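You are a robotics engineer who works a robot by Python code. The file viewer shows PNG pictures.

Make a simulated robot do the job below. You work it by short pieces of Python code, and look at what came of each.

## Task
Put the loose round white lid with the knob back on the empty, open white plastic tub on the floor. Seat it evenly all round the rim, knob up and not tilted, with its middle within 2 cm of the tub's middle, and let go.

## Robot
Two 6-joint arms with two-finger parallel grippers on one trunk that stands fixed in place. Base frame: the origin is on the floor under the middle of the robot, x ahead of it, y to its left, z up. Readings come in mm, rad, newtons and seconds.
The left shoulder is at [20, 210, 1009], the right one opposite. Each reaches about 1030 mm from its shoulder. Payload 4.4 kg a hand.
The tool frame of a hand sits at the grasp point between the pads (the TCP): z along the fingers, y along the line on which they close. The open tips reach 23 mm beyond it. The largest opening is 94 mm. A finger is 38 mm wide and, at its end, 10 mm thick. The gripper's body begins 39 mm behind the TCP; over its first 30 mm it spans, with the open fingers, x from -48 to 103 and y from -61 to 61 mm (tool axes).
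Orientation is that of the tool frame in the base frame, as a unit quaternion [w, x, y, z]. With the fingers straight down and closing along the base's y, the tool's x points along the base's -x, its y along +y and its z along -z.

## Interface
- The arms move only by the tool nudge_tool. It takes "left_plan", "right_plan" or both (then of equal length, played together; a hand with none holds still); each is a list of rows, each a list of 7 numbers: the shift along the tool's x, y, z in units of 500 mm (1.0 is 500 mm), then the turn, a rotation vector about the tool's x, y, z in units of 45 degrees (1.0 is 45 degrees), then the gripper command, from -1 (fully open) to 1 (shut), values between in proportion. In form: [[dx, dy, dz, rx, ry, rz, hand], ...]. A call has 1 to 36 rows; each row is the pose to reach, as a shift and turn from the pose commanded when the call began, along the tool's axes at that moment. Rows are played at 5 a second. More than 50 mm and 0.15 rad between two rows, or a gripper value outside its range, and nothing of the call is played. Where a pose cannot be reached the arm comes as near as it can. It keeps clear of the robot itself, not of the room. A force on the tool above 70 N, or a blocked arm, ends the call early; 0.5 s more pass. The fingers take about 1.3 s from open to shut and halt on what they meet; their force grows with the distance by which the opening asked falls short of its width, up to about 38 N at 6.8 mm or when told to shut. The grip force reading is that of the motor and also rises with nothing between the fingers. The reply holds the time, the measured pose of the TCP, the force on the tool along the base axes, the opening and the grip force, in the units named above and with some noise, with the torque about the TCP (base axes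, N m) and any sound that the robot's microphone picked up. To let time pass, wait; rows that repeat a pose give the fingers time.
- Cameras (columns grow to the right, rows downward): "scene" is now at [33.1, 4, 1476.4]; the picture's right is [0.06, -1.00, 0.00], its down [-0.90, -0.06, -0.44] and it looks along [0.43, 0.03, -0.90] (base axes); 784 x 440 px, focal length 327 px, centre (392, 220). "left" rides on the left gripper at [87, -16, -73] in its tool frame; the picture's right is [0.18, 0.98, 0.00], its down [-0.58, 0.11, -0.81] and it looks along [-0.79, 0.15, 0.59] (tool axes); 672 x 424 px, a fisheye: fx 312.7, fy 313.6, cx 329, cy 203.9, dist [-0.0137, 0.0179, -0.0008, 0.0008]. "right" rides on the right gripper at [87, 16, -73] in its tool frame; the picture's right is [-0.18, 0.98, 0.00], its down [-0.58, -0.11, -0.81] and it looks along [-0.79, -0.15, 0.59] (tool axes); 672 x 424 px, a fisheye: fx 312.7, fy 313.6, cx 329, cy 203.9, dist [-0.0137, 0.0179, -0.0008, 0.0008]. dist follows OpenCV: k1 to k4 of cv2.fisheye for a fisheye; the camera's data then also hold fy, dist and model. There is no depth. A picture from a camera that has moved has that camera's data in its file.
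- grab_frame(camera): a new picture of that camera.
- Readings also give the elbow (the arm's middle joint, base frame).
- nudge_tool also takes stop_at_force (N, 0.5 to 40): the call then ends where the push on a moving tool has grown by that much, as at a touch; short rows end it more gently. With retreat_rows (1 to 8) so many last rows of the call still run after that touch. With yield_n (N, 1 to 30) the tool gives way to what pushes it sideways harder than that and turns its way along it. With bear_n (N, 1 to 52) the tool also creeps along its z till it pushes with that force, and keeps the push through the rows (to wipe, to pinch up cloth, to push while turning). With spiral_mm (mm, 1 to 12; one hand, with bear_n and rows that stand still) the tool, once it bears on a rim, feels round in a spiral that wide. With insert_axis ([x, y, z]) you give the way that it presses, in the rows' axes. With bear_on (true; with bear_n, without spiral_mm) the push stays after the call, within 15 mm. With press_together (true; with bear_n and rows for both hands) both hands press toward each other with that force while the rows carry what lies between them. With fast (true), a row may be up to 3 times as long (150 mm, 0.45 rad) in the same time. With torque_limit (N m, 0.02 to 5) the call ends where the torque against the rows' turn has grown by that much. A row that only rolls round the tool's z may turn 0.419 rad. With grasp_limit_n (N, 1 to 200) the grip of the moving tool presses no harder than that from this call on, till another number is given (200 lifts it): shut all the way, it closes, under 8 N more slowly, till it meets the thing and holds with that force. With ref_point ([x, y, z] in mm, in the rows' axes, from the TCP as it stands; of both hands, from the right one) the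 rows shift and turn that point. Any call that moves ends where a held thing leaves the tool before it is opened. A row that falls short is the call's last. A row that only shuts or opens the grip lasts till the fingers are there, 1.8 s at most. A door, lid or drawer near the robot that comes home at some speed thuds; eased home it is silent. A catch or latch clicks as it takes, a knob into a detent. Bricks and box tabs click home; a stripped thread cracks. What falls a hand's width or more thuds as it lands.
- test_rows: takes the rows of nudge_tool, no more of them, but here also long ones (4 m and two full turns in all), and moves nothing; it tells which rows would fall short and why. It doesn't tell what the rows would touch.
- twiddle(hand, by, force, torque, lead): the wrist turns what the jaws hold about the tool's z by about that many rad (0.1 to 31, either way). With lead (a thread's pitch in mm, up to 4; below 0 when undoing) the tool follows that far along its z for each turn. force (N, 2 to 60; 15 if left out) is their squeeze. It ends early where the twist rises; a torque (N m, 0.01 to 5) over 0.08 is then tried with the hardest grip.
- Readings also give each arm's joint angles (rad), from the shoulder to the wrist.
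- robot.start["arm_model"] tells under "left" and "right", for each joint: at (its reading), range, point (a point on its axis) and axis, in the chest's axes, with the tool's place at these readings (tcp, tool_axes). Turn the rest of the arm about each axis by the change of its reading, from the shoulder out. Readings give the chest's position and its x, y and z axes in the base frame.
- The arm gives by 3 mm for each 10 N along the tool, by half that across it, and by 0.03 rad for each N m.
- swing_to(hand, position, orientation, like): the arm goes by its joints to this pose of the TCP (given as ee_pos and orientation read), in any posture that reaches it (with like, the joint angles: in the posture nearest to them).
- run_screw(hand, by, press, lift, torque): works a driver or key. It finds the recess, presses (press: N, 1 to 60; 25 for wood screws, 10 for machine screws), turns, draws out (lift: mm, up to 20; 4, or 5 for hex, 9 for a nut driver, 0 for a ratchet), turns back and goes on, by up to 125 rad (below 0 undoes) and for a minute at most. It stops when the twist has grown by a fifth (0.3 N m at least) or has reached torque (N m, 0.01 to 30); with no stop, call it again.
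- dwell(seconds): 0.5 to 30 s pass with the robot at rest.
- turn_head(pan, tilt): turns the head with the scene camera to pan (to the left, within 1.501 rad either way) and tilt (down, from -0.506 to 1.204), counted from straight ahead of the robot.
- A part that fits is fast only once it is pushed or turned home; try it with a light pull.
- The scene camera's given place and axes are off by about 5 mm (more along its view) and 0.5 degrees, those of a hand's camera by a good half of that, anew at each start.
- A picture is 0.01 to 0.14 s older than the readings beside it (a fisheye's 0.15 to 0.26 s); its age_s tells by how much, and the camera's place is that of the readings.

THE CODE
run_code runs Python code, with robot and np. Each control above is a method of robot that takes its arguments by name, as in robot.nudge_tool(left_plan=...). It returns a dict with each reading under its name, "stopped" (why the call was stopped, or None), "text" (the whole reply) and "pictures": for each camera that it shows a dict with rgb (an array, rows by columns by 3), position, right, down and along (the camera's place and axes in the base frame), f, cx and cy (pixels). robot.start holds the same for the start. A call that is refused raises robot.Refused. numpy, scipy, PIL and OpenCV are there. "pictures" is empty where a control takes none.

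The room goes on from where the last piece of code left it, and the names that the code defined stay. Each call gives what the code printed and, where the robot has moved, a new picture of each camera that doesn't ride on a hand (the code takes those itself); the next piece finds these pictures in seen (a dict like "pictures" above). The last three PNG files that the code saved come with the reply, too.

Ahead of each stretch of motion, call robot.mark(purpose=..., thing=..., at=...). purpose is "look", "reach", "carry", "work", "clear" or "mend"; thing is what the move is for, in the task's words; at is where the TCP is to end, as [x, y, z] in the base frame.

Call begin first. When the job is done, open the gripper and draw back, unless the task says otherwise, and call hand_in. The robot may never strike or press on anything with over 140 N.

Request:
begin()

```text
The code runs in /workdir/runs/start0.
time_s: 0.0
left_ee_pos: [644.2, 255.1, 1026.3]
left_orientation: [0.0, -0.001, 1.0, 0.0]
left_ft_force: [-0.1, -0.1, -0.3]
left_torque: [0.02, -0.04, 0.01]
left_width: 94.1
left_grasp_force: 0.1
left_joint angles: [-0.141, 0.569, 0.0, 1.669, -0.415, 0.997, 0.384]
left_elbow: [303.4, 300.6, 1371.7]
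right_ee_pos: [587.8, -242.7, 1077.2]
right_orientation: [0.0, 0.0, 1.0, 0.0]
right_ft_force: [0.4, -0.3, 0.5]
right_torque: [-0.02, -0.02, -0.01]
right_width: 94.3
right_grasp_force: 0.1
right_joint angles: [-0.209, 0.424, 0.0, 1.792, -0.4, 1.037, 0.433]
right_elbow: [245.8, -307.2, 1411.2]
chest position: [0.2, -0.9, 1008.3]
chest axes: [[1.0, 0.0, 0.0], [0.0, 1.0, 0.0], [0.0, 0.0, 1.0]]
head pan, tilt: [0.063, 1.121]
at 0 s; pictures: scene
```

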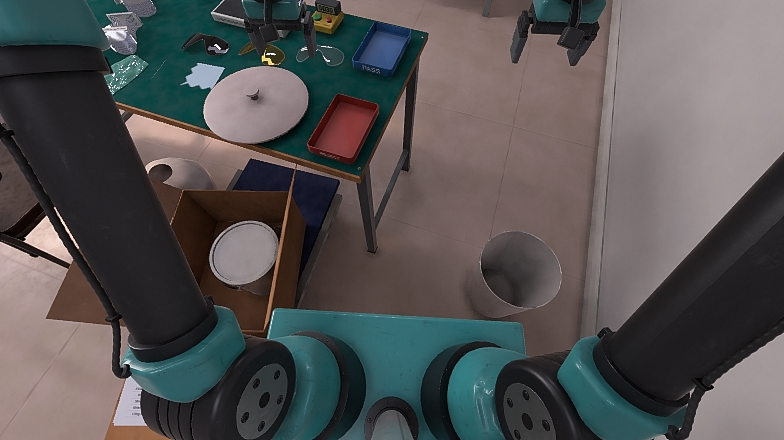

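```python
from PIL import Image
import json
s=robot.start
print(s.keys())
for k,v in s.items():
    if k not in('pictures','text'): print(k,v)
p=s['pictures']['scene']
print({k:v for k,v in p.items() if k!='rgb'})
Image.fromarray(p['rgb']).resize((1568,880),Image.LANCZOS).save('scene.png')
for c in ['left','right']:
    r=robot.grab_frame(camera=c)
    q=r['pictures'][c]
    print({k:v for k,v in q.items() if k!='rgb'})
    Image.fromarray(q['rgb']).resize((1344,848),Image.LANCZOS).save(c+'.png')
    globals()['P0'+c]=q
```

```text
dict_keys(['stopped', 'text', 'time_s', 'left_ee_pos', 'left_orientation', 'left_ft_force', 'left_torque', 'left_width', 'left_grasp_force', 'left_joint angles', 'left_elbow', 'right_ee_pos', 'right_orientation', 'right_ft_force', 'right_torque', 'right_width', 'right_grasp_force', 'right_joint angles', 'right_elbow', 'chest position', 'chest axes', 'head pan, tilt', 'pictures', 'arm_model'])
stopped None
time_s 0.0
left_ee_pos [644.2, 255.1, 1026.3]
left_orientation [0.0, -0.001, 1.0, 0.0]
left_ft_force [-0.1, -0.1, -0.3]
left_torque [0.02, -0.04, 0.01]
left_width 94.1
left_grasp_force 0.1
left_joint angles [-0.141, 0.569, 0.0, 1.669, -0.415, 0.997, 0.384]
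left_elbow [303.4, 300.6, 1371.7]
right_ee_pos [587.8, -242.7, 1077.2]
right_orientation [0.0, 0.0, 1.0, 0.0]
right_ft_force [0.4, -0.3, 0.5]
right_torque [-0.02, -0.02, -0.01]
right_width 94.3
right_grasp_force 0.1
right_joint angles [-0.209, 0.424, 0.0, 1.792, -0.4, 1.037, 0.433]
right_elbow [245.8, -307.2, 1411.2]
chest position [0.2, -0.9, 1008.3]
chest axes [[1.0, 0.0, 0.0], [0.0, 1.0, 0.0], [0.0, 0.0, 1.0]]
head pan, tilt [0.063, 1.121]
arm_model {'left': {'at': [-0.1412, 0.56863, 0.0, 1.66784, -0.41539, 0.99746, 0.38467], 'range': [[-2.25147, 2.25147], [-1.46608, 2.05949], [0.0, 0.0], [0.03491, 2.56563], [-2.86234, 2.86234], [-2.00713, 2.00713], [-3.00197, 3.00197]], 'point': [[20.0, 148.4, -167.7], [20.0, 209.6, 0.0], [94.8, 240.2, 114.7], [303.5, 299.3, 363.2], [420.9, 269.6, 330.5], [643.5, 255.5, 193.9], [643.5, 255.5, 123.9]], 'axis': [[0.0, 0.3429, 0.9394], [0.1407, 0.93, -0.3395], [0.0, 0.0, 0.0], [0.1407, 0.93, -0.3395], [-0.7787, 0.3157, 0.5422], [0.3755, 0.9268, -0.0004], [-0.0002, 0.0005, 1.0]], 'slides': [False, False, False, False, False, False, False], 'tcp': [643.6, 255.5, 16.9], 'tool_axes': [[-1.0, 0.0002, -0.0002], [0.0002, 1.0, -0.0005], [0.0002, -0.0005, -1.0]]}, 'right': {'at': [-0.20874, 0.42446, 0.0, 1.79263, -0.39933, 1.03673, 0.43337], 'range': [[-2.25147, 2.25147], [-1.46608, 2.05949], [0.0, 0.0], [0.03491, 2.56563], [-2.86234, 2.86234], [-2.00713, 2.00713], [-3.00197, 3.00197]], 'point': [[20.0, -148.4, -167.7], [20.0, -209.6, 0.0], [76.5, -242.2, 124.2], [244.9, -305.2, 400.8], [361.7, -268.7, 372.9], [588.1, -241.6, 244.7], [588.0, -241.6, 174.7]], 'axis': [[0.0, 0.3429, -0.9394], [-0.2073, 0.919, 0.3355], [0.0, 0.0, 0.0], [-0.2073, 0.919, 0.3355], [0.781, 0.362, -0.509], [-0.4201, 0.9075, 0.0008], [-0.0002, 0.0008, -1.0]], 'slides': [False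, False, False, False, False, False, False], 'tcp': [588.0, -241.5, 67.7], 'tool_axes': [[-1.0, -0.0002, 0.0002], [-0.0002, 1.0, 0.0008], [-0.0002, 0.0008, -1.0]]}}
{'position': array([  33.1,    4. , 1476.4]), 'right': array([ 0.0631, -0.998 ,  0.    ]), 'down': array([-0.8983, -0.0568, -0.4356]), 'along': array([ 0.4347,  0.0275, -0.9001]), 'f': 327.3, 'cx': 392.0, 'cy': 220.0, 'age_s': 0.043}
{'position': array([ 556.2,  238.3, 1099.1]), 'right': array([-1.864e-01,  9.824e-01, -5.000e-04]), 'down': array([0.5802, 0.1105, 0.807 ]), 'along': array([ 0.7929,  0.1501, -0.5906]), 'f': 312.7, 'cx': 329.0, 'cy': 203.9, 'fy': 313.6, 'dist': array([-0.0137,  0.0179, -0.0008,  0.0008]), 'model': 'fisheye', 'age_s': 0.22}
{'position': array([ 500.1, -225.4, 1149.1]), 'right': array([0.184 , 0.9829, 0.001 ]), 'down': array([ 0.5815, -0.1097,  0.8061]), 'along': array([ 0.7924, -0.1477, -0.5918]), 'f': 312.7, 'cx': 329.0, 'cy': 203.9, 'fy': 313.6, 'dist': array([-0.0137,  0.0179, -0.0008,  0.0008]), 'model': 'fisheye', 'age_s': 0.192}
at 0 s; pictures: scene.png, left.png, right.png
```

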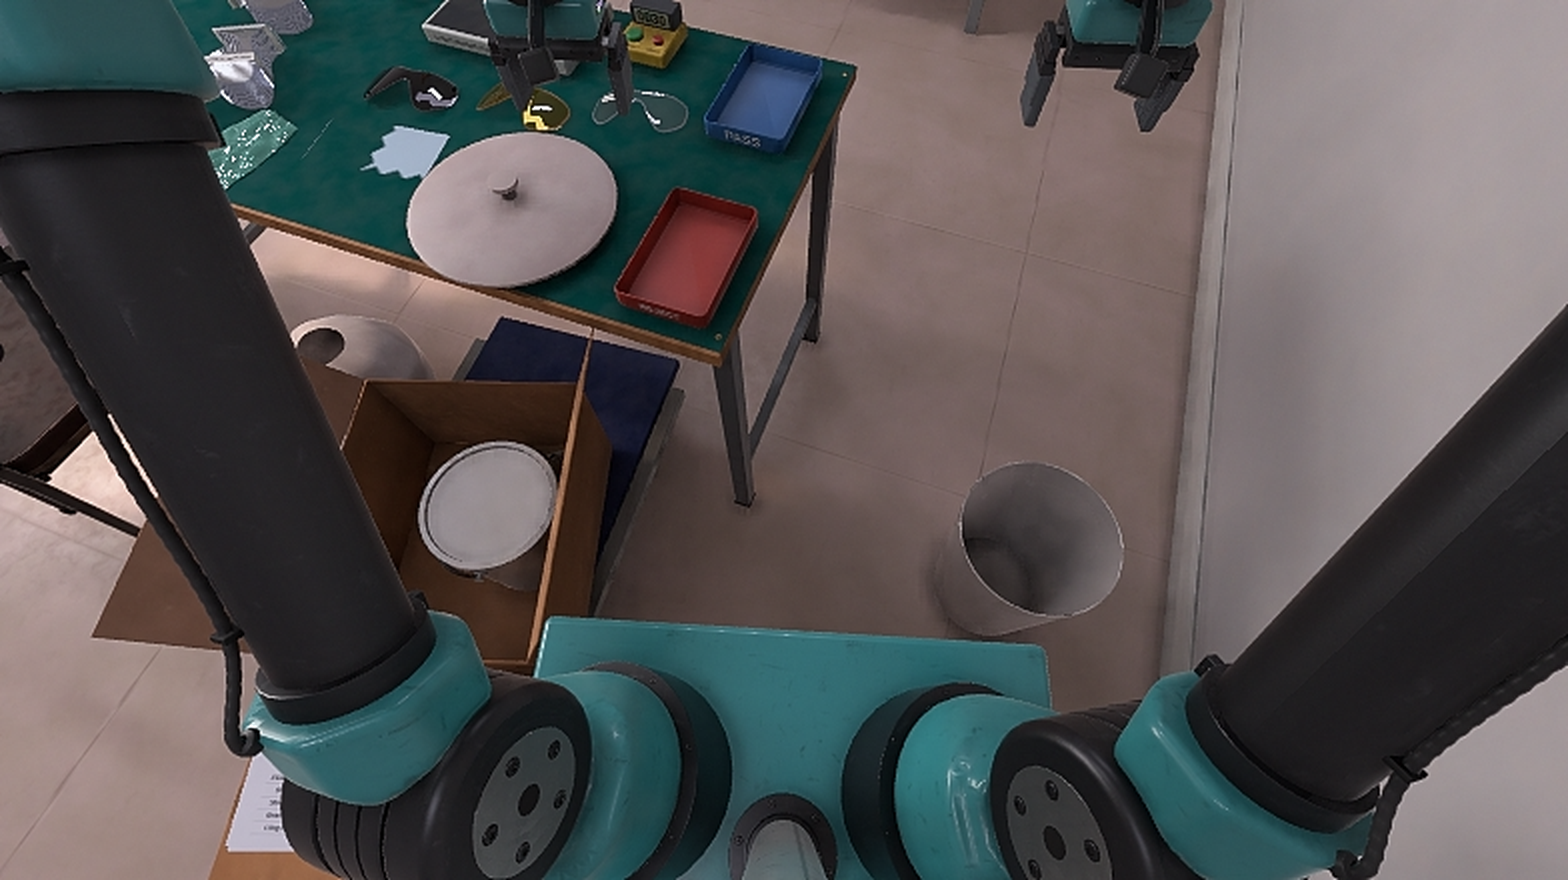

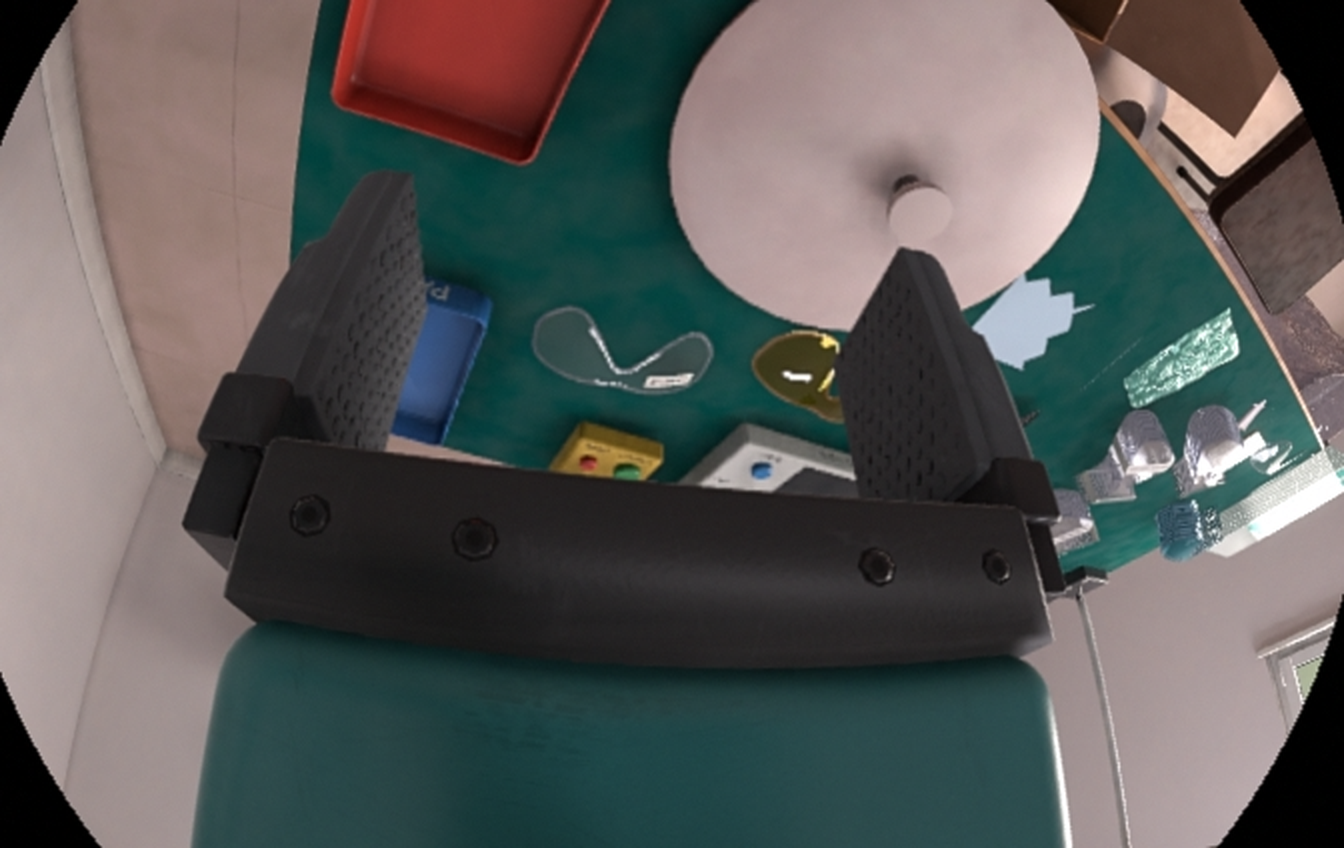

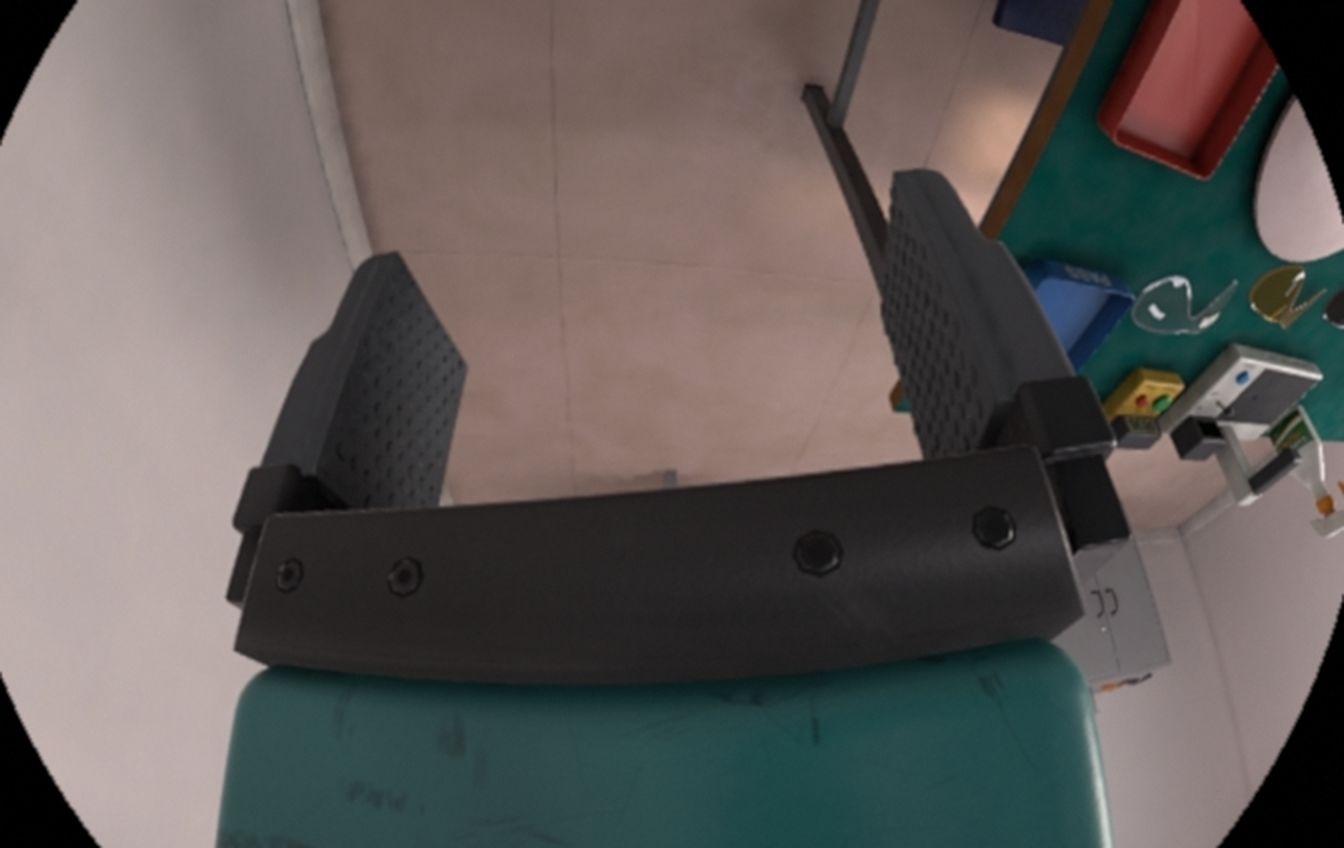

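```python
import cv2
from scipy.optimize import least_squares
from scipy.spatial.transform import Rotation as Rot
S0=robot.start['pictures']['scene']
def ray(p,u,v):
    if p.get('model')=='fisheye':
        K=np.array([[p['f'],0,p['cx']],[0,p['fy'],p['cy']],[0,0,1]])
        x=(u-p['cx'])/p['f'];y=(v-p['cy'])/p['fy']
        td=np.hypot(x,y);k=p['dist'];t=td
        for i in range(20):
            f=t*(1+k[0]*t**2+k[1]*t**4+k[2]*t**6+k[3]*t**8)-td
            df=1+3*k[0]*t**2+5*k[1]*t**4+7*k[2]*t**6+9*k[3]*t**8
            t-=f/df
        d=np.array([np.sin(t)*x/max(td,1e-9),np.sin(t)*y/max(td,1e-9),np.cos(t)])
    else:
        d=np.array([(u-p['cx'])/p['f'],(v-p['cy'])/p['f'],1.])
    w=d[0]*np.array(p['right'])+d[1]*np.array(p['down'])+d[2]*np.array(p['along'])
    return w/np.linalg.norm(w)
def proj(p,X):
    X=np.atleast_2d(X)-np.array(p['position'])
    x=X@p['right'];y=X@p['down'];z=X@p['along']
    if p.get('model')=='fisheye':
        r=np.hypot(x,y);t=np.arctan2(r,z);k=p['dist']
        td=t*(1+k[0]*t**2+k[1]*t**4+k[2]*t**6+k[3]*t**8)
        return np.c_[p['cx']+p['f']*td*x/r,p['cy']+p['fy']*td*y/r]
    return np.c_[p['cx']+p['f']*x/z,p['cy']+p['f']*y/z]
def onz(p,u,v,z):
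    d=ray(p,u,v);o=np.array(p['position']);return o+d*(z-o[2])/d[2]
def tri(obs):
    A=np.zeros((3,3));b=np.zeros(3)
    for p,u,v in obs:
        d=ray(p,u,v);M=np.eye(3)-np.outer(d,d);A+=M;b+=M@np.array(p['position'])
    X=np.linalg.solve(A,b)
    return X,[ (proj(p,X)[0]-[u,v]).round(1) for p,u,v in obs]
def crop(p,x0,y0,x1,y1,name,s=6):
    im=Image.fromarray(p['rgb'][y0:y1,x0:x1]).resize(((x1-x0)*s,(y1-y0)*s),Image.BICUBIC);im.save(name)
print(tri([(S0,252.2,92),(P0left,459.5,104.5)]))
crop(S0,190,50,330,160,'a.png',8)
crop(S0,450,215,580,330,'b.png',8)
crop(P0left,400,60,520,150,'c.png',8)
```

```text
(array([726.10206358, 433.76373571, 807.16422286]), [array([2.1, 0.9]), array([4. , 2.4])])
at 0 s; pictures: a.png, b.png, c.png
```

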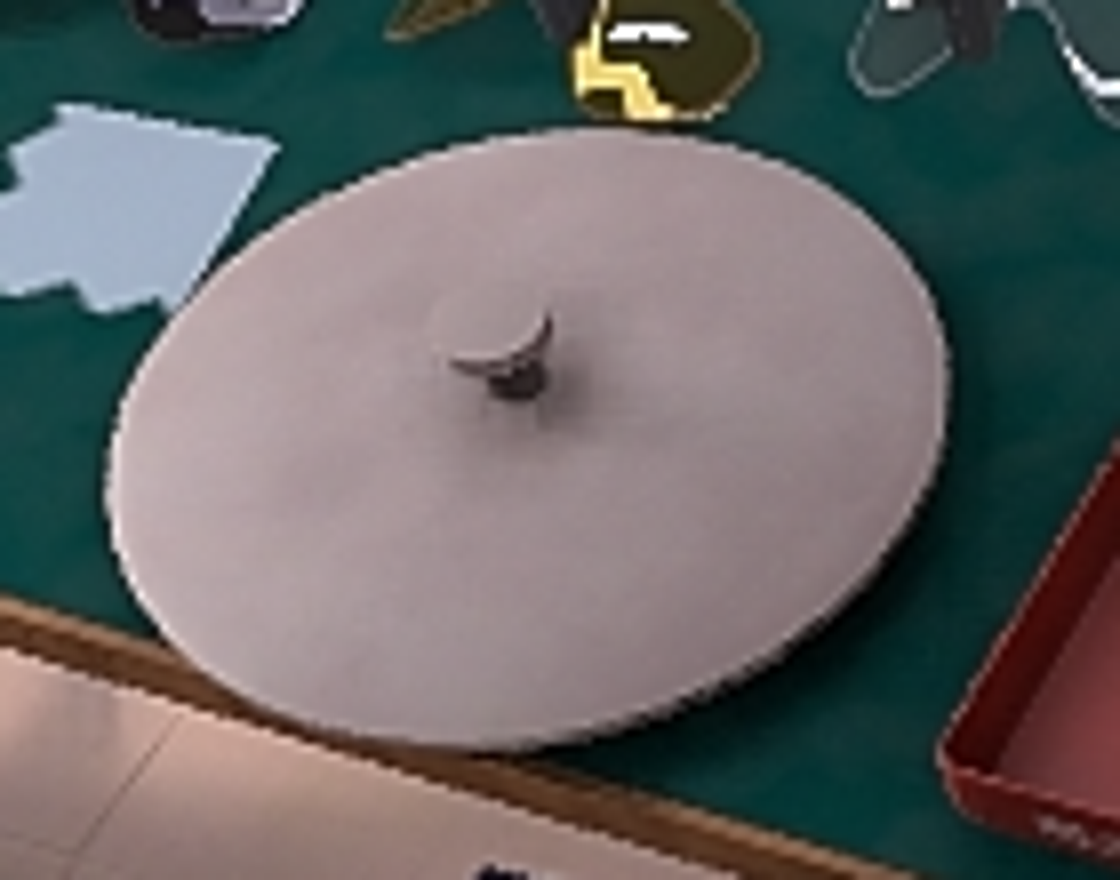

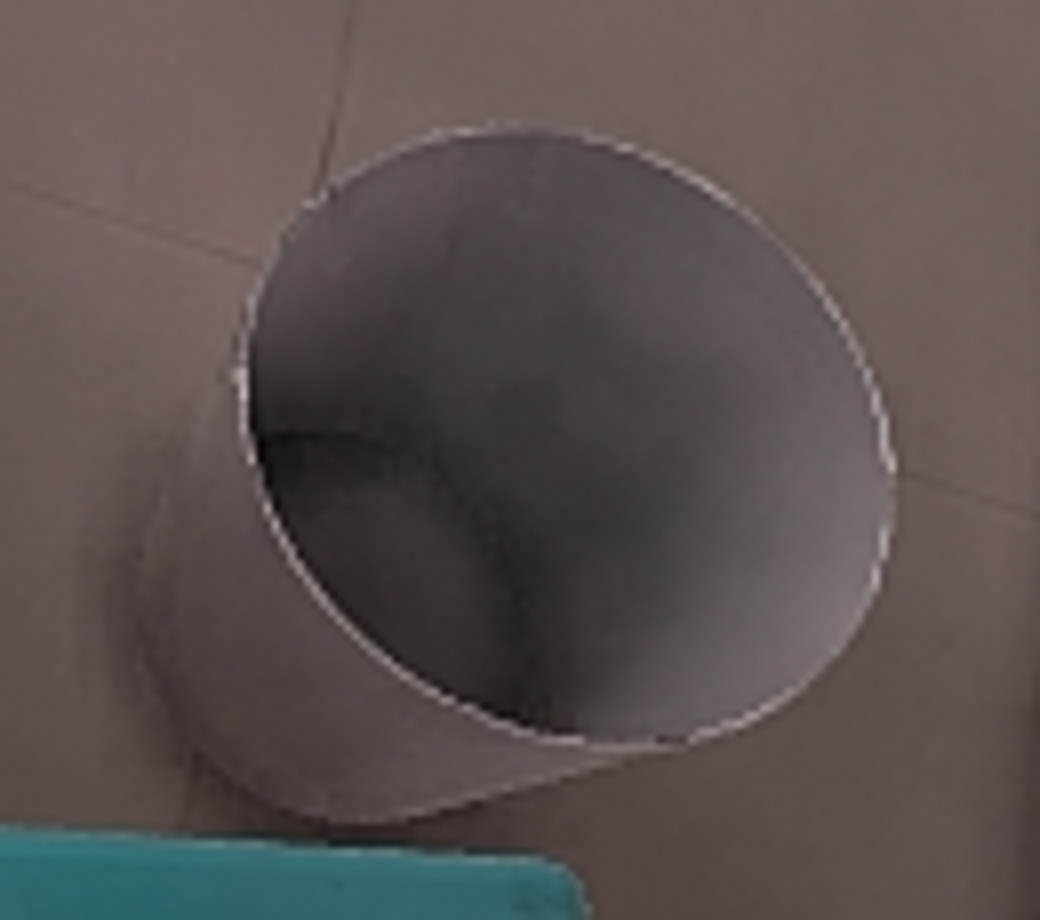

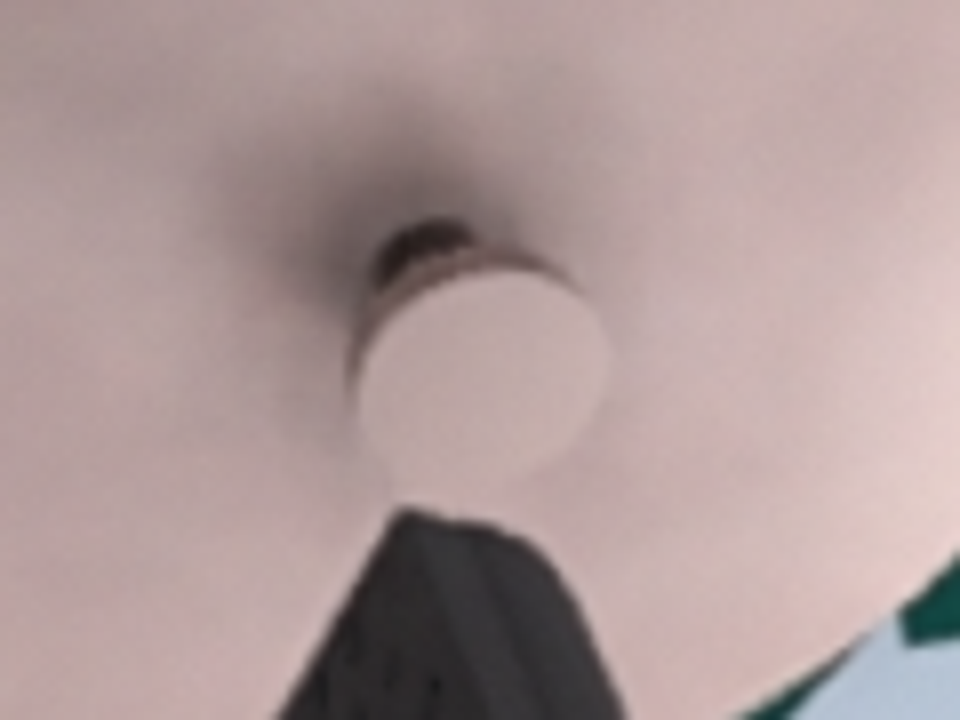

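```python
from scipy.ndimage import map_coordinates
def lidedge(p,seed,excl=None):
    im=p['rgb'].astype(float)
    m=((im[...,0]>110)&(im[...,1]>95)&(im[...,2]>95)&(im[...,0]>im[...,2]-5)).astype(np.uint8)
    n,l=cv2.connectedComponents(m);mm=(l==l[seed[1],seed[0]]).astype(np.uint8)
    c=max(cv2.findContours(mm,cv2.RETR_EXTERNAL,cv2.CHAIN_APPROX_NONE)[0],key=len)[:,0,:].astype(float)
    # keep those with green just outside
    out=[]
    cen=c.mean(0)
    for q in c:
        d=q-cen;d/=np.linalg.norm(d)
        o=q+3*d
        if not(2<o[0]<im.shape[1]-3 and 2<o[1]<im.shape[0]-3):continue
        col=im[int(round(o[1])),int(round(o[0]))]
        if col[1]>col[0]+12:
            ts=np.linspace(-3,3,25);pr=map_coordinates(im[...,0],[q[1]+ts*d[1],q[0]+ts*d[0]],order=1)
            mid=(pr[:3].mean()+pr[-3:].mean())/2
            k=np.where(pr>mid)[0][-1]
            if k<24:
                t=ts[k]+(pr[k]-mid)/(pr[k]-pr[k+1])*.25
                out.append(q+t*d)
    return np.array(out)
eS=lidedge(S0,(256,120));eL=lidedge(P0left,(420,50));eR=lidedge(P0right,(650,100))
print(len(eS),len(eL),len(eR))
def circres(p,e,c,R,z):
    P=np.array([onz(p,u,v,z) for u,v in e]);return np.hypot(P[:,0]-c[0],P[:,1]-c[1])-R
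def fitc(p,e,z):
    P=np.array([onz(p,u,v,z) for u,v in e])
    r=least_squares(lambda x:np.hypot(P[:,0]-x[0],P[:,1]-x[1])-x[2],[P[:,0].mean(),P[:,1].mean(),130],loss='soft_l1')
    return r.x.round(1),np.std(r.fun).round(2)
for z in [740,750,760,770,780,790,800]:
    print(z,fitc(S0,eS,z),fitc(P0left,eL,z),fitc(P0right,eR,z))
rim=np.array([(520,126),(620,143),(720,195),(800,275),(860,370),(892,480),(878,580),(830,665),(740,722),(630,747),(530,733),(430,692),(340,618),(275,520),(243,410),(250,310),(300,215),(370,165),(440,135)])/8+[450,215]-.5
for z in [200,250,300,350,400,450]:
    print(z,fitc(S0,rim,z))
bot=np.array([(140,580),(150,680),(200,760),(280,810),(360,824)])/8+[450,215]-.5
print(fitc(S0,bot,0))
boti=np.array([(270,432),(340,430),(420,460),(490,530),(528,620),(530,690)])/8+[450,215]-.5
print(fitc(S0,boti,5),fitc(S0,np.r_[bot,boti],2))
print(tri([(S0,190+489/8-.5,50+322/8-.5),(P0left,400+485/8-.5,60+380/8-.5)]))
```

```text
150 190 39
740 (array([760.9, 463. , 156.8]), np.float64(1.13)) (array([-862438.5,  907478.2, 1252246.5]), np.float64(7308.68)) (array([737.1, 477.8, 162.7]), np.float64(0.24))
750 (array([751.1, 456.7, 154.7]), np.float64(1.12)) (array([-912254.8,  954249.3, 1320473.6]), np.float64(6602.05)) (array([731.3, 460.7, 158.7]), np.float64(0.23))
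760 (array([741.2, 450.5, 152.6]), np.float64(1.1)) (array([-4300997.3,  4360661.3,  6125192.7]), np.float64(1357.59)) (array([725.5, 443.5, 154.7]), np.float64(0.23))
770 (array([731.3, 444.3, 150.4]), np.float64(1.09)) (array([-888146.6,  927779.8, 1284676. ]), np.float64(6041.2)) (array([719.7, 426.3, 150.7]), np.float64(0.22))
780 (array([721.4, 438. , 148.3]), np.float64(1.07)) (array([ 2905910.2, -2832791.4,  4057863.8]), np.float64(1712.72)) (array([713.9, 409.1, 146.8]), np.float64(0.21))
790 (array([711.5, 431.8, 146.2]), np.float64(1.05)) (array([ 3843717.6, -3768247.2,  5382399.6]), np.float64(1203.15)) (array([708.1, 391.9, 142.8]), np.float64(0.21))
800 (array([701.6, 425.6, 144.1]), np.float64(1.04)) (array([ 3622465.5, -3555007.3,  5075132.9]), np.float64(1204.78)) (array([702.3, 374.7, 138.8]), np.float64(0.2))
200 (array([ 471. , -487.6,  162.1]), np.float64(1.69))
250 (array([ 453.8, -468.3,  155.8]), np.float64(1.62))
300 (array([ 436.6, -449. ,  149.4]), np.float64(1.55))
350 (array([ 419.5, -429.8,  143.1]), np.float64(1.48))
400 (array([ 402.3, -410.5,  136.7]), np.float64(1.41))
450 (array([ 385.2, -391.2,  130.4]), np.float64(1.35))
(array([ 406.5, -417.2,  106. ]), np.float64(0.33))
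(array([ 410.9, -418.1,  113. ]), np.float64(0.82)) (array([ 412.3, -420.6,  112.1]), np.float64(1.37))
(array([725.26043533, 433.20704687, 814.90070482]), [array([2.7, 1.2]), array([5.3, 3.1])])
at 0 s; pictures: none, as the robot has not moved
```

```python
AM=robot.start['arm_model'];CH=np.array([0,0,1009.])
def fk(h,q,pts=False):
    m=AM[h];R=np.eye(3);t=np.zeros(3);P=[]
    for i in range(7):
        a=np.array(m['axis'][i]);p=np.array(m['point'][i])
        P.append(R@p+t+CH)
        if np.linalg.norm(a)<.5:continue
        Ri=Rot.from_rotvec(a/np.linalg.norm(a)*(q[i]-m['at'][i])).as_matrix()
        t=R@(p-Ri@p)+t;R=R@Ri
    X=R@np.array(m['tcp'])+t+CH;T=R@np.array(m['tool_axes']).T
    return (X,T,np.array(P)) if pts else (X,T)
idx=[0,1,3,4,5,6]
def ik(h,X,T,q0):
    rg=np.array(AM[h]['range'])[idx]
    def f(x):
        q=np.zeros(7);q[idx]=x;Y,U=fk(h,q)
        return np.r_[Y-X,300*Rot.from_matrix(U@T.T).as_rotvec()]
    r=least_squares(f,np.clip(np.array(q0)[idx],rg[:,0]+1e-4,rg[:,1]-1e-4),bounds=(rg[:,0],rg[:,1]))
    q=np.zeros(7);q[idx]=r.x;return q,np.linalg.norm(r.fun)
D=np.diag([-1.,1,-1])
def ori(yaw,tilt):
    return Rot.from_euler('z',yaw,degrees=True).as_matrix()@Rot.from_euler('y',-tilt,degrees=True).as_matrix()@D
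np.set_printoptions(suppress=True,precision=3,linewidth=160)
qL=robot.start['left_joint angles']
for tilt in [0,10,15,20,30]:
    q,e=ik('left',np.array([722,432,808.]),ori(10,tilt),qL);print('grasp',tilt,q,round(e,1))
    for z in [480,410,390]:
        q,e=ik('left',np.array([410,-419,z]),ori(-58,tilt),[-1,1.5,0,.8,0,1,0]);print('   tub',z,q,round(e,1),fk('left',q,True)[2][3])
for e in [0.035,0.2,0.3,0.4,0.5,0.6,0.8]:
    q=np.array(qL);q[3]=e;P=fk('left',q,True)[2];print(e,np.linalg.norm(P[5]-P[1]))
im=P0left['rgb'].copy()
for u,v in eL: cv2.circle(im,(int(u),int(v)),1,(255,255,0),-1)
Image.fromarray(im).save('a.png')
```

```text
grasp 0 [ 0.214  0.947  0.     1.333 -0.466  0.841  0.271] 0.0
   tub 480 [-0.989  1.984  0.     0.777 -0.297  0.699  0.235] 0.0 [ 246.338 -190.792  915.287]
   tub 410 [-0.966  2.059  0.     0.769 -0.355  0.597  0.273] 27.7 [ 243.695 -182.317  879.821]
   tub 390 [-0.959  2.059  0.     0.814 -0.396  0.54   0.309] 40.7 [ 246.17  -180.698  879.23 ]
grasp 10 [ 0.225  0.889  0.     1.499 -0.621  0.58   0.414] 0.0
   tub 480 [-0.975  1.904  0.     1.041 -0.558  0.363  0.486] 0.0 [ 260.409 -189.272  950.435]
   tub 410 [-0.953  2.059  0.     0.851 -0.538  0.383  0.439] 8.3 [ 247.981 -179.496  878.791]
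   tub 390 [-0.937  2.059  0.     0.911 -0.674  0.318  0.563] 21.6 [ 253.001 -176.089  877.548]
grasp 15 [ 0.238  0.864  0.     1.585 -0.771  0.449  0.553] 0.0
   tub 480 [-0.916  1.867  0.     1.211 -1.171  0.202  1.045] 0.0 [ 285.034 -174.989  962.374]
   tub 410 [-0.927  2.053  0.     0.93  -0.82   0.256  0.696] 0.0 [ 257.144 -174.251  879.592]
   tub 390 [-0.889  2.059  0.     0.984 -1.112  0.208  0.953] 11.2 [ 268.169 -165.081  873.529]
grasp 20 [ 0.265  0.841  0.     1.677 -1.049  0.325  0.808] 0.0
   tub 480 [-0.811  1.854  0.     1.271 -1.983  0.182  1.748] 0.0 [ 321.229 -146.754  958.021]
   tub 410 [-0.802  2.02   0.     1.07  -1.807  0.17   1.56 ] 0.0 [ 300.311 -145.135  882.844]
   tub 390 [-0.797  2.059  0.     1.023 -1.775  0.168  1.523] 4.4 [ 295.068 -142.56   865.309]
grasp 30 [ 0.388  0.819  0.     1.774 -2.128  0.195  1.774] 0.0
   tub 480 [-0.805  1.881  0.     0.956  1.913 -0.128 -2.187] 0.0 [ 319.886 -145.812  945.152]
   tub 410 [-0.742  2.053  0.     0.752  2.151 -0.125 -2.487] 0.0 [ 311.363 -128.168  862.893]
   tub 390 [-0.74   2.059  0.     0.757  2.072 -0.115 -2.41 ] 14.5 [ 310.685 -127.386  859.77 ]
0.035 842.801084690443
0.2 848.140495031971
0.3 848.6192620476975
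0.4 847.0144759098619
0.5 843.3303619502663
0.6 837.5766264823459
0.8 819.9264524668239
at 0 s; pictures: a.png
```

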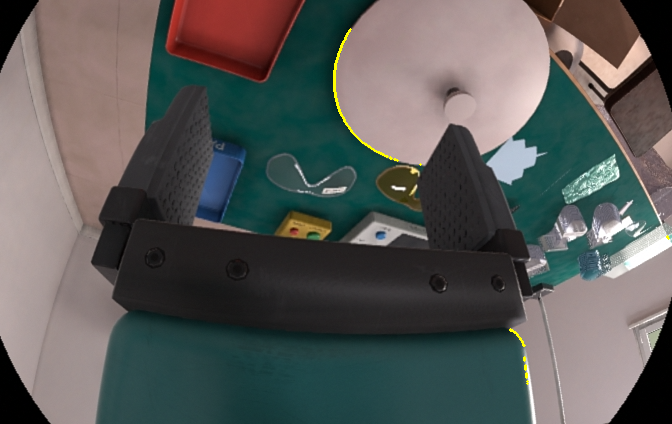

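```python
def avg(c,n=8):
    ps=[robot.grab_frame(camera=c)['pictures'][c] for i in range(n)]
    p=dict(ps[-1]);p['f32']=np.mean([x['rgb'].astype(np.float32) for x in ps],0);p['rgb']=p['f32'].round().astype(np.uint8)
    for k in['position','right','down','along']:p[k]=np.mean([x[k] for x in ps],0)
    return p
SA=avg('scene');LA=avg('left');RA=avg('right')
print(SA['position'],LA['position'],RA['position'])
for tilt in [15,20,25,30,35]:
    row=[]
    for yaw in [-110,-100,-90,-80,-70,-60,-50,-40,-30]:
        best=None
        for q0 in ([-1,1.9,0,.9,0,.5,0],[-.8,1.9,0,.9,-1.5,.5,1.5],[-1.1,1.9,0,.9,1.5,.5,-1.5]):
            q,e=ik('left',np.array([410,-419,410]),ori(yaw,tilt),q0)
            if best is None or e+q[1]<best[1]+best[0][1]:best=(q,e)
        row.append('%d:%.3f/%.2f/%.0f'%(yaw,best[0][1],best[0][5],best[1]))
    print(tilt,row)
def crop2(p,x0,y0,x1,y1,name,s=6,gain=1,lo=0):
    a=cv2.resize(p.get('f32',p['rgb']).astype(np.float32)[y0:y1,x0:x1],None,fx=s,fy=s,interpolation=cv2.INTER_CUBIC)
    a=np.clip((a-lo)*gain,0,255).astype(np.uint8)
    if name:Image.fromarray(a).save(name)
    return a
crop2(SA,280,0,620,270,'a.png',4,1.4)
crop2(RA,380,0,672,260,'b.png',4,1.3)
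crop2(LA,140,0,440,260,'c.png',4,1.3)
```

```text
[  33.1    4.  1476.4] [ 556.2  238.3 1099.1] [ 500.1 -225.4 1149.1]
15 ['-110:2.059/0.47/15', '-100:2.059/0.41/11', '-90:2.059/0.36/8', '-80:2.059/0.31/4', '-70:2.059/0.28/1', '-60:2.055/0.26/0', '-50:2.051/0.27/0', '-40:2.056/0.31/0', '-30:2.059/0.35/2']
20 ['-110:2.059/0.45/13', '-100:2.059/0.37/8', '-90:2.059/0.29/4', '-80:2.057/0.21/0', '-70:2.018/0.10/0', '-60:2.020/0.16/0', '-50:2.024/0.22/0', '-40:2.032/0.28/0', '-30:2.044/0.34/0']
25 ['-110:2.059/-0.35/6', '-100:2.059/-0.25/0', '-90:2.017/-0.06/0', '-80:2.030/0.01/0', '-70:2.026/0.07/0', '-60:2.023/0.17/0', '-50:2.025/0.25/0', '-40:2.030/0.32/0', '-30:2.041/0.38/0']
30 ['-110:2.059/-0.32/2', '-100:2.028/-0.19/0', '-90:2.019/-0.14/0', '-80:2.030/-0.09/0', '-70:2.041/0.08/10', '-60:2.031/0.20/0', '-50:2.031/0.30/0', '-40:2.036/0.38/0', '-30:2.046/0.44/0']
35 ['-110:2.059/-0.34/0', '-100:2.029/-0.26/0', '-90:2.024/-0.23/0', '-80:2.030/-0.20/0', '-70:2.043/-0.14/0', '-60:2.051/-0.08/0', '-50:2.040/0.37/0', '-40:2.046/0.45/0', '-30:2.056/0.52/0']
at 0 s; pictures: a.png, b.png, c.png
```

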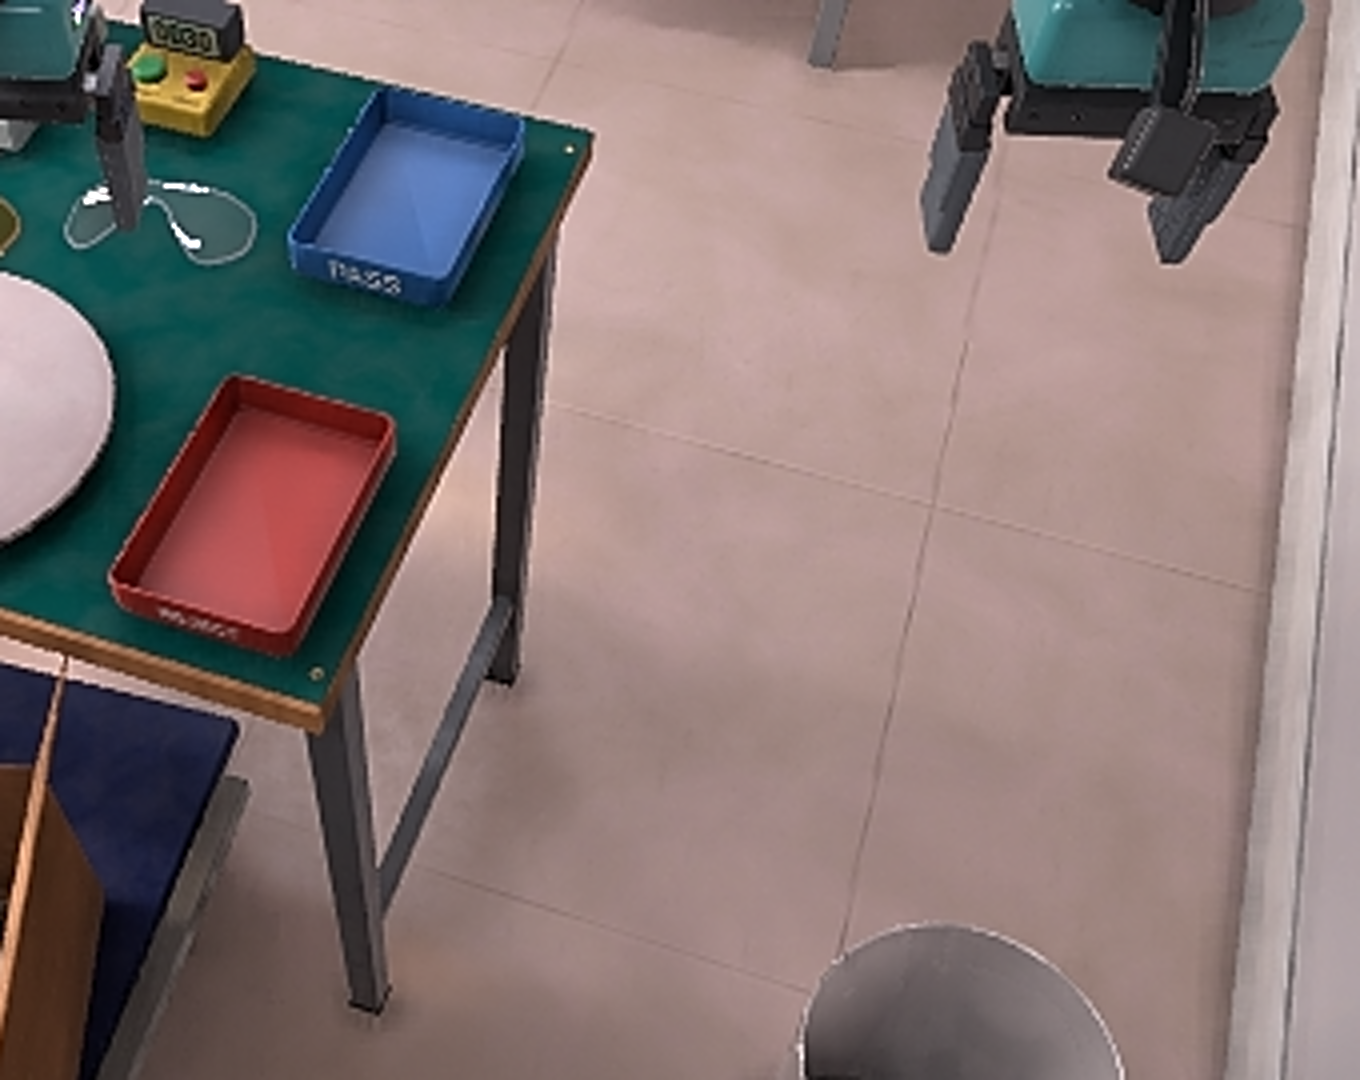

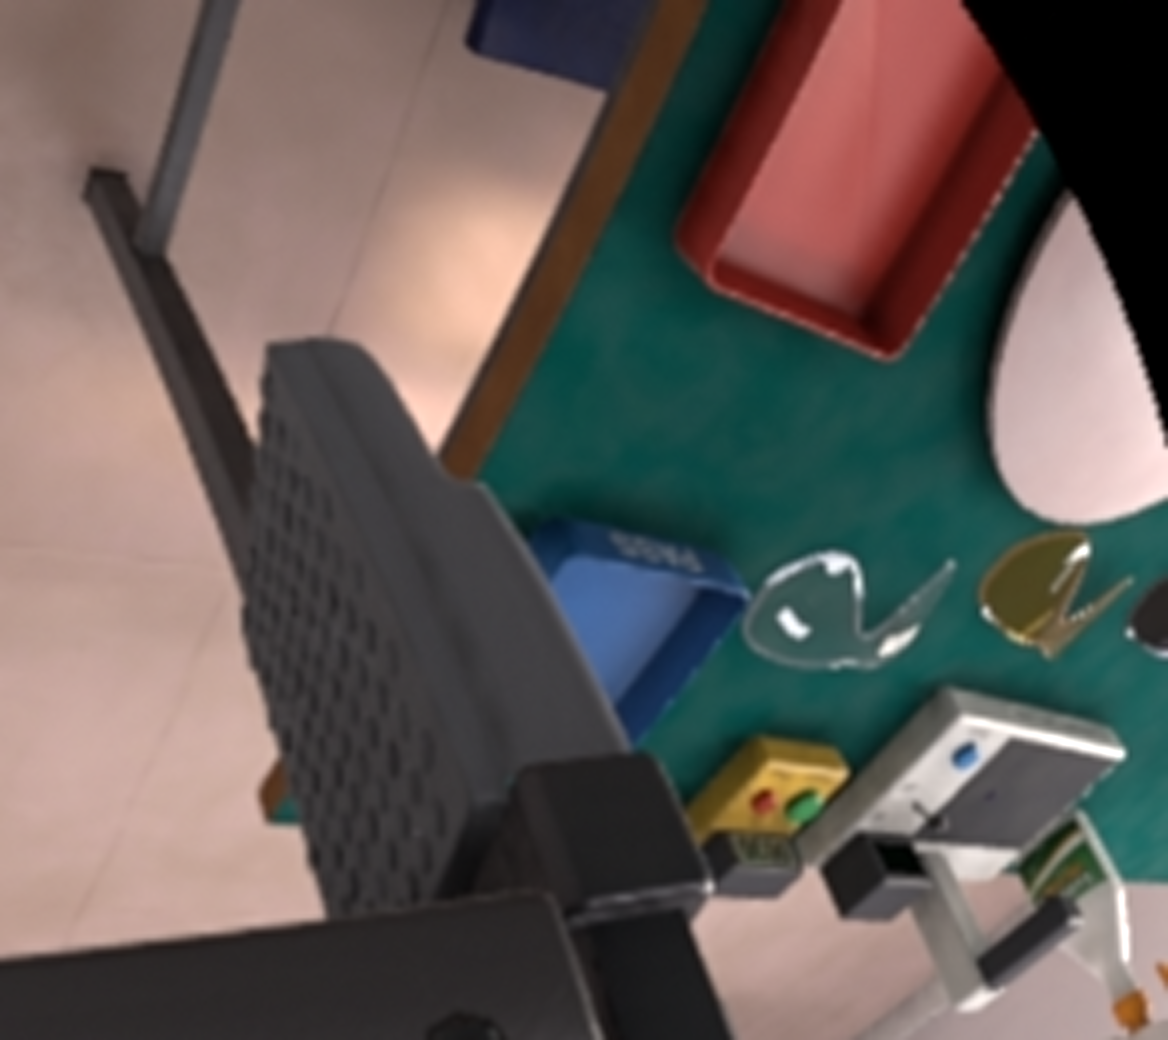

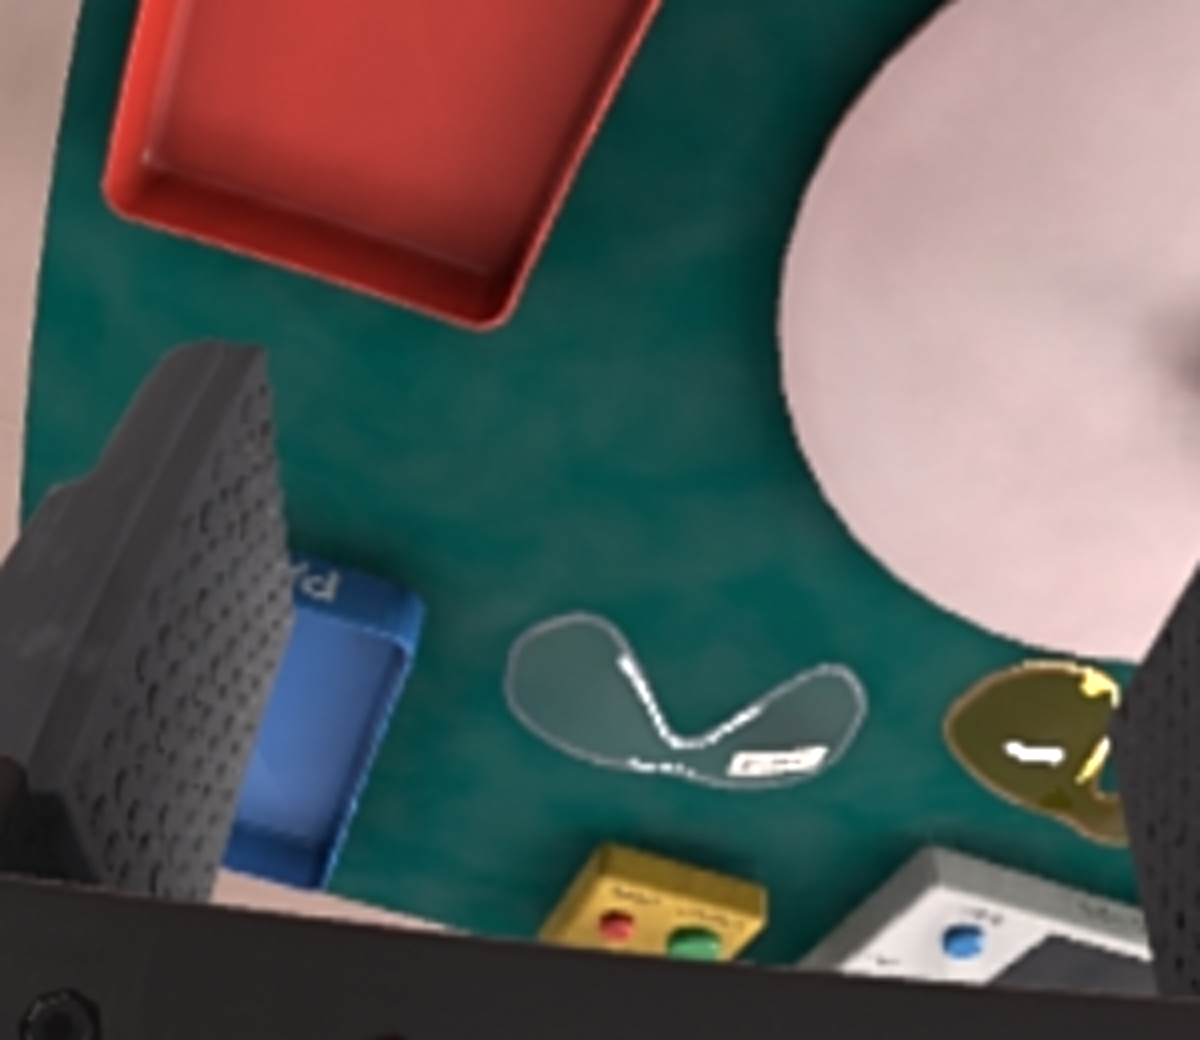

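```python
def S_(x,y):return (280+x/4-.5,y/4-.5)
def R_(x,y):return (380+x/4-.5,y/4-.5)
def L_(x,y):return (140+x/4-.5,y/4-.5)
feats={
'redbtn':dict(S=S_(197,78),R=R_(765,801),L=L_(616,927)),
'grnbtn':dict(S=S_(150,68),R=R_(806,808),L=L_(693,947)),
'blubtn':dict(R=R_(965,756),L=L_(964,943)),
'redFL':dict(S=S_(232,379),R=R_(892,357),L=L_(494,325)),
'redFR':dict(S=S_(392,420),R=R_(710,283),L=L_(110,205)),
'bluNL':dict(S=S_(291,241),R=R_(745,598),L=L_(409,647)),
'tabFR':dict(S=S_(595,134),R=R_(268,821)),
'knob':dict(S=(190+489/8-.5,50+322/8-.5),L=(400+485/8-.5,60+380/8-.5)),
}
C0=dict(S=SA,L=LA,R=RA)
for k,f in feats.items(): print(k,tri([(C0[c],*uv) for c,uv in f.items()]))
crop2(RA,230,80,330,180,'a.png',8,4,110)
crop2(SA,450,215,580,330,'b.png',9,2.6,40)
crop2(SA,490,100,540,150,'c.png',12,5,90)
def quat2R(q):return Rot.from_quat([q[1],q[2],q[3],q[0]]).as_matrix()
def rel(X0,T0,X,T,g):
    return list(T0.T@(np.array(X)-X0)/500)+list(Rot.from_matrix(T0.T@T).as_rotvec()/(np.pi/4))+[g]
XL=np.array(robot.start['left_ee_pos']);TL=D.copy()
for z in [420,410,400,390]:
    rows=[rel(XL,TL,[722,432,880],ori(10,20),-1),rel(XL,TL,[560,0,860],ori(-20,20),-1),rel(XL,TL,[420,-400,600],ori(-50,20),-1),rel(XL,TL,[410,-419,z],ori(-50,20),-1)]
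    print(z,robot.test_rows(left_plan=rows)['text'])
```

```text
redbtn (array([1086.94 ,  273.168,  784.342]), [array([2.5, 2.4]), array([0.9, 1.1]), array([2.8, 2.1])])
grnbtn (array([1098.472,  313.869,  784.969]), [array([2.6, 2. ]), array([0.7, 0.5]), array([3. , 2.2])])
blubtn (array([1059.91 ,  437.962,  786.442]), [array([0. , 0.1]), array([-0. , -0.1])])
redFL (array([759.521, 201.37 , 780.507]), [array([2.3, 1.2]), array([1.8, 0.9]), array([3.2, 1.2])])
redFR (array([724.538,  83.277, 783.657]), [array([2. , 1.1]), array([2.4, 0.8]), array([2.1, 1.1])])
bluNL (array([906.362, 174.828, 779.434]), [array([2.4, 1.5]), array([1.8, 0.9]), array([2.8, 1.6])])
tabFR (array([1120.919,  -53.694,  730.85 ]), [array([-0.1,  1. ]), array([0.1, 1.2])])
knob (array([725.26 , 433.207, 814.901]), [array([2.7, 1.2]), array([5.3, 3.1])])
420 every row is in reach
410 every row is in reach
400 every row is in reach
390 left hand would fall short: row 4 (row 4: joint 2 at its end (1 is at the shoulder); short by 4.0 mm and 0.0 rad; no clear posture reaches the last pose from here)
at 0 s; pictures: scene, a.png, b.png, c.png
```

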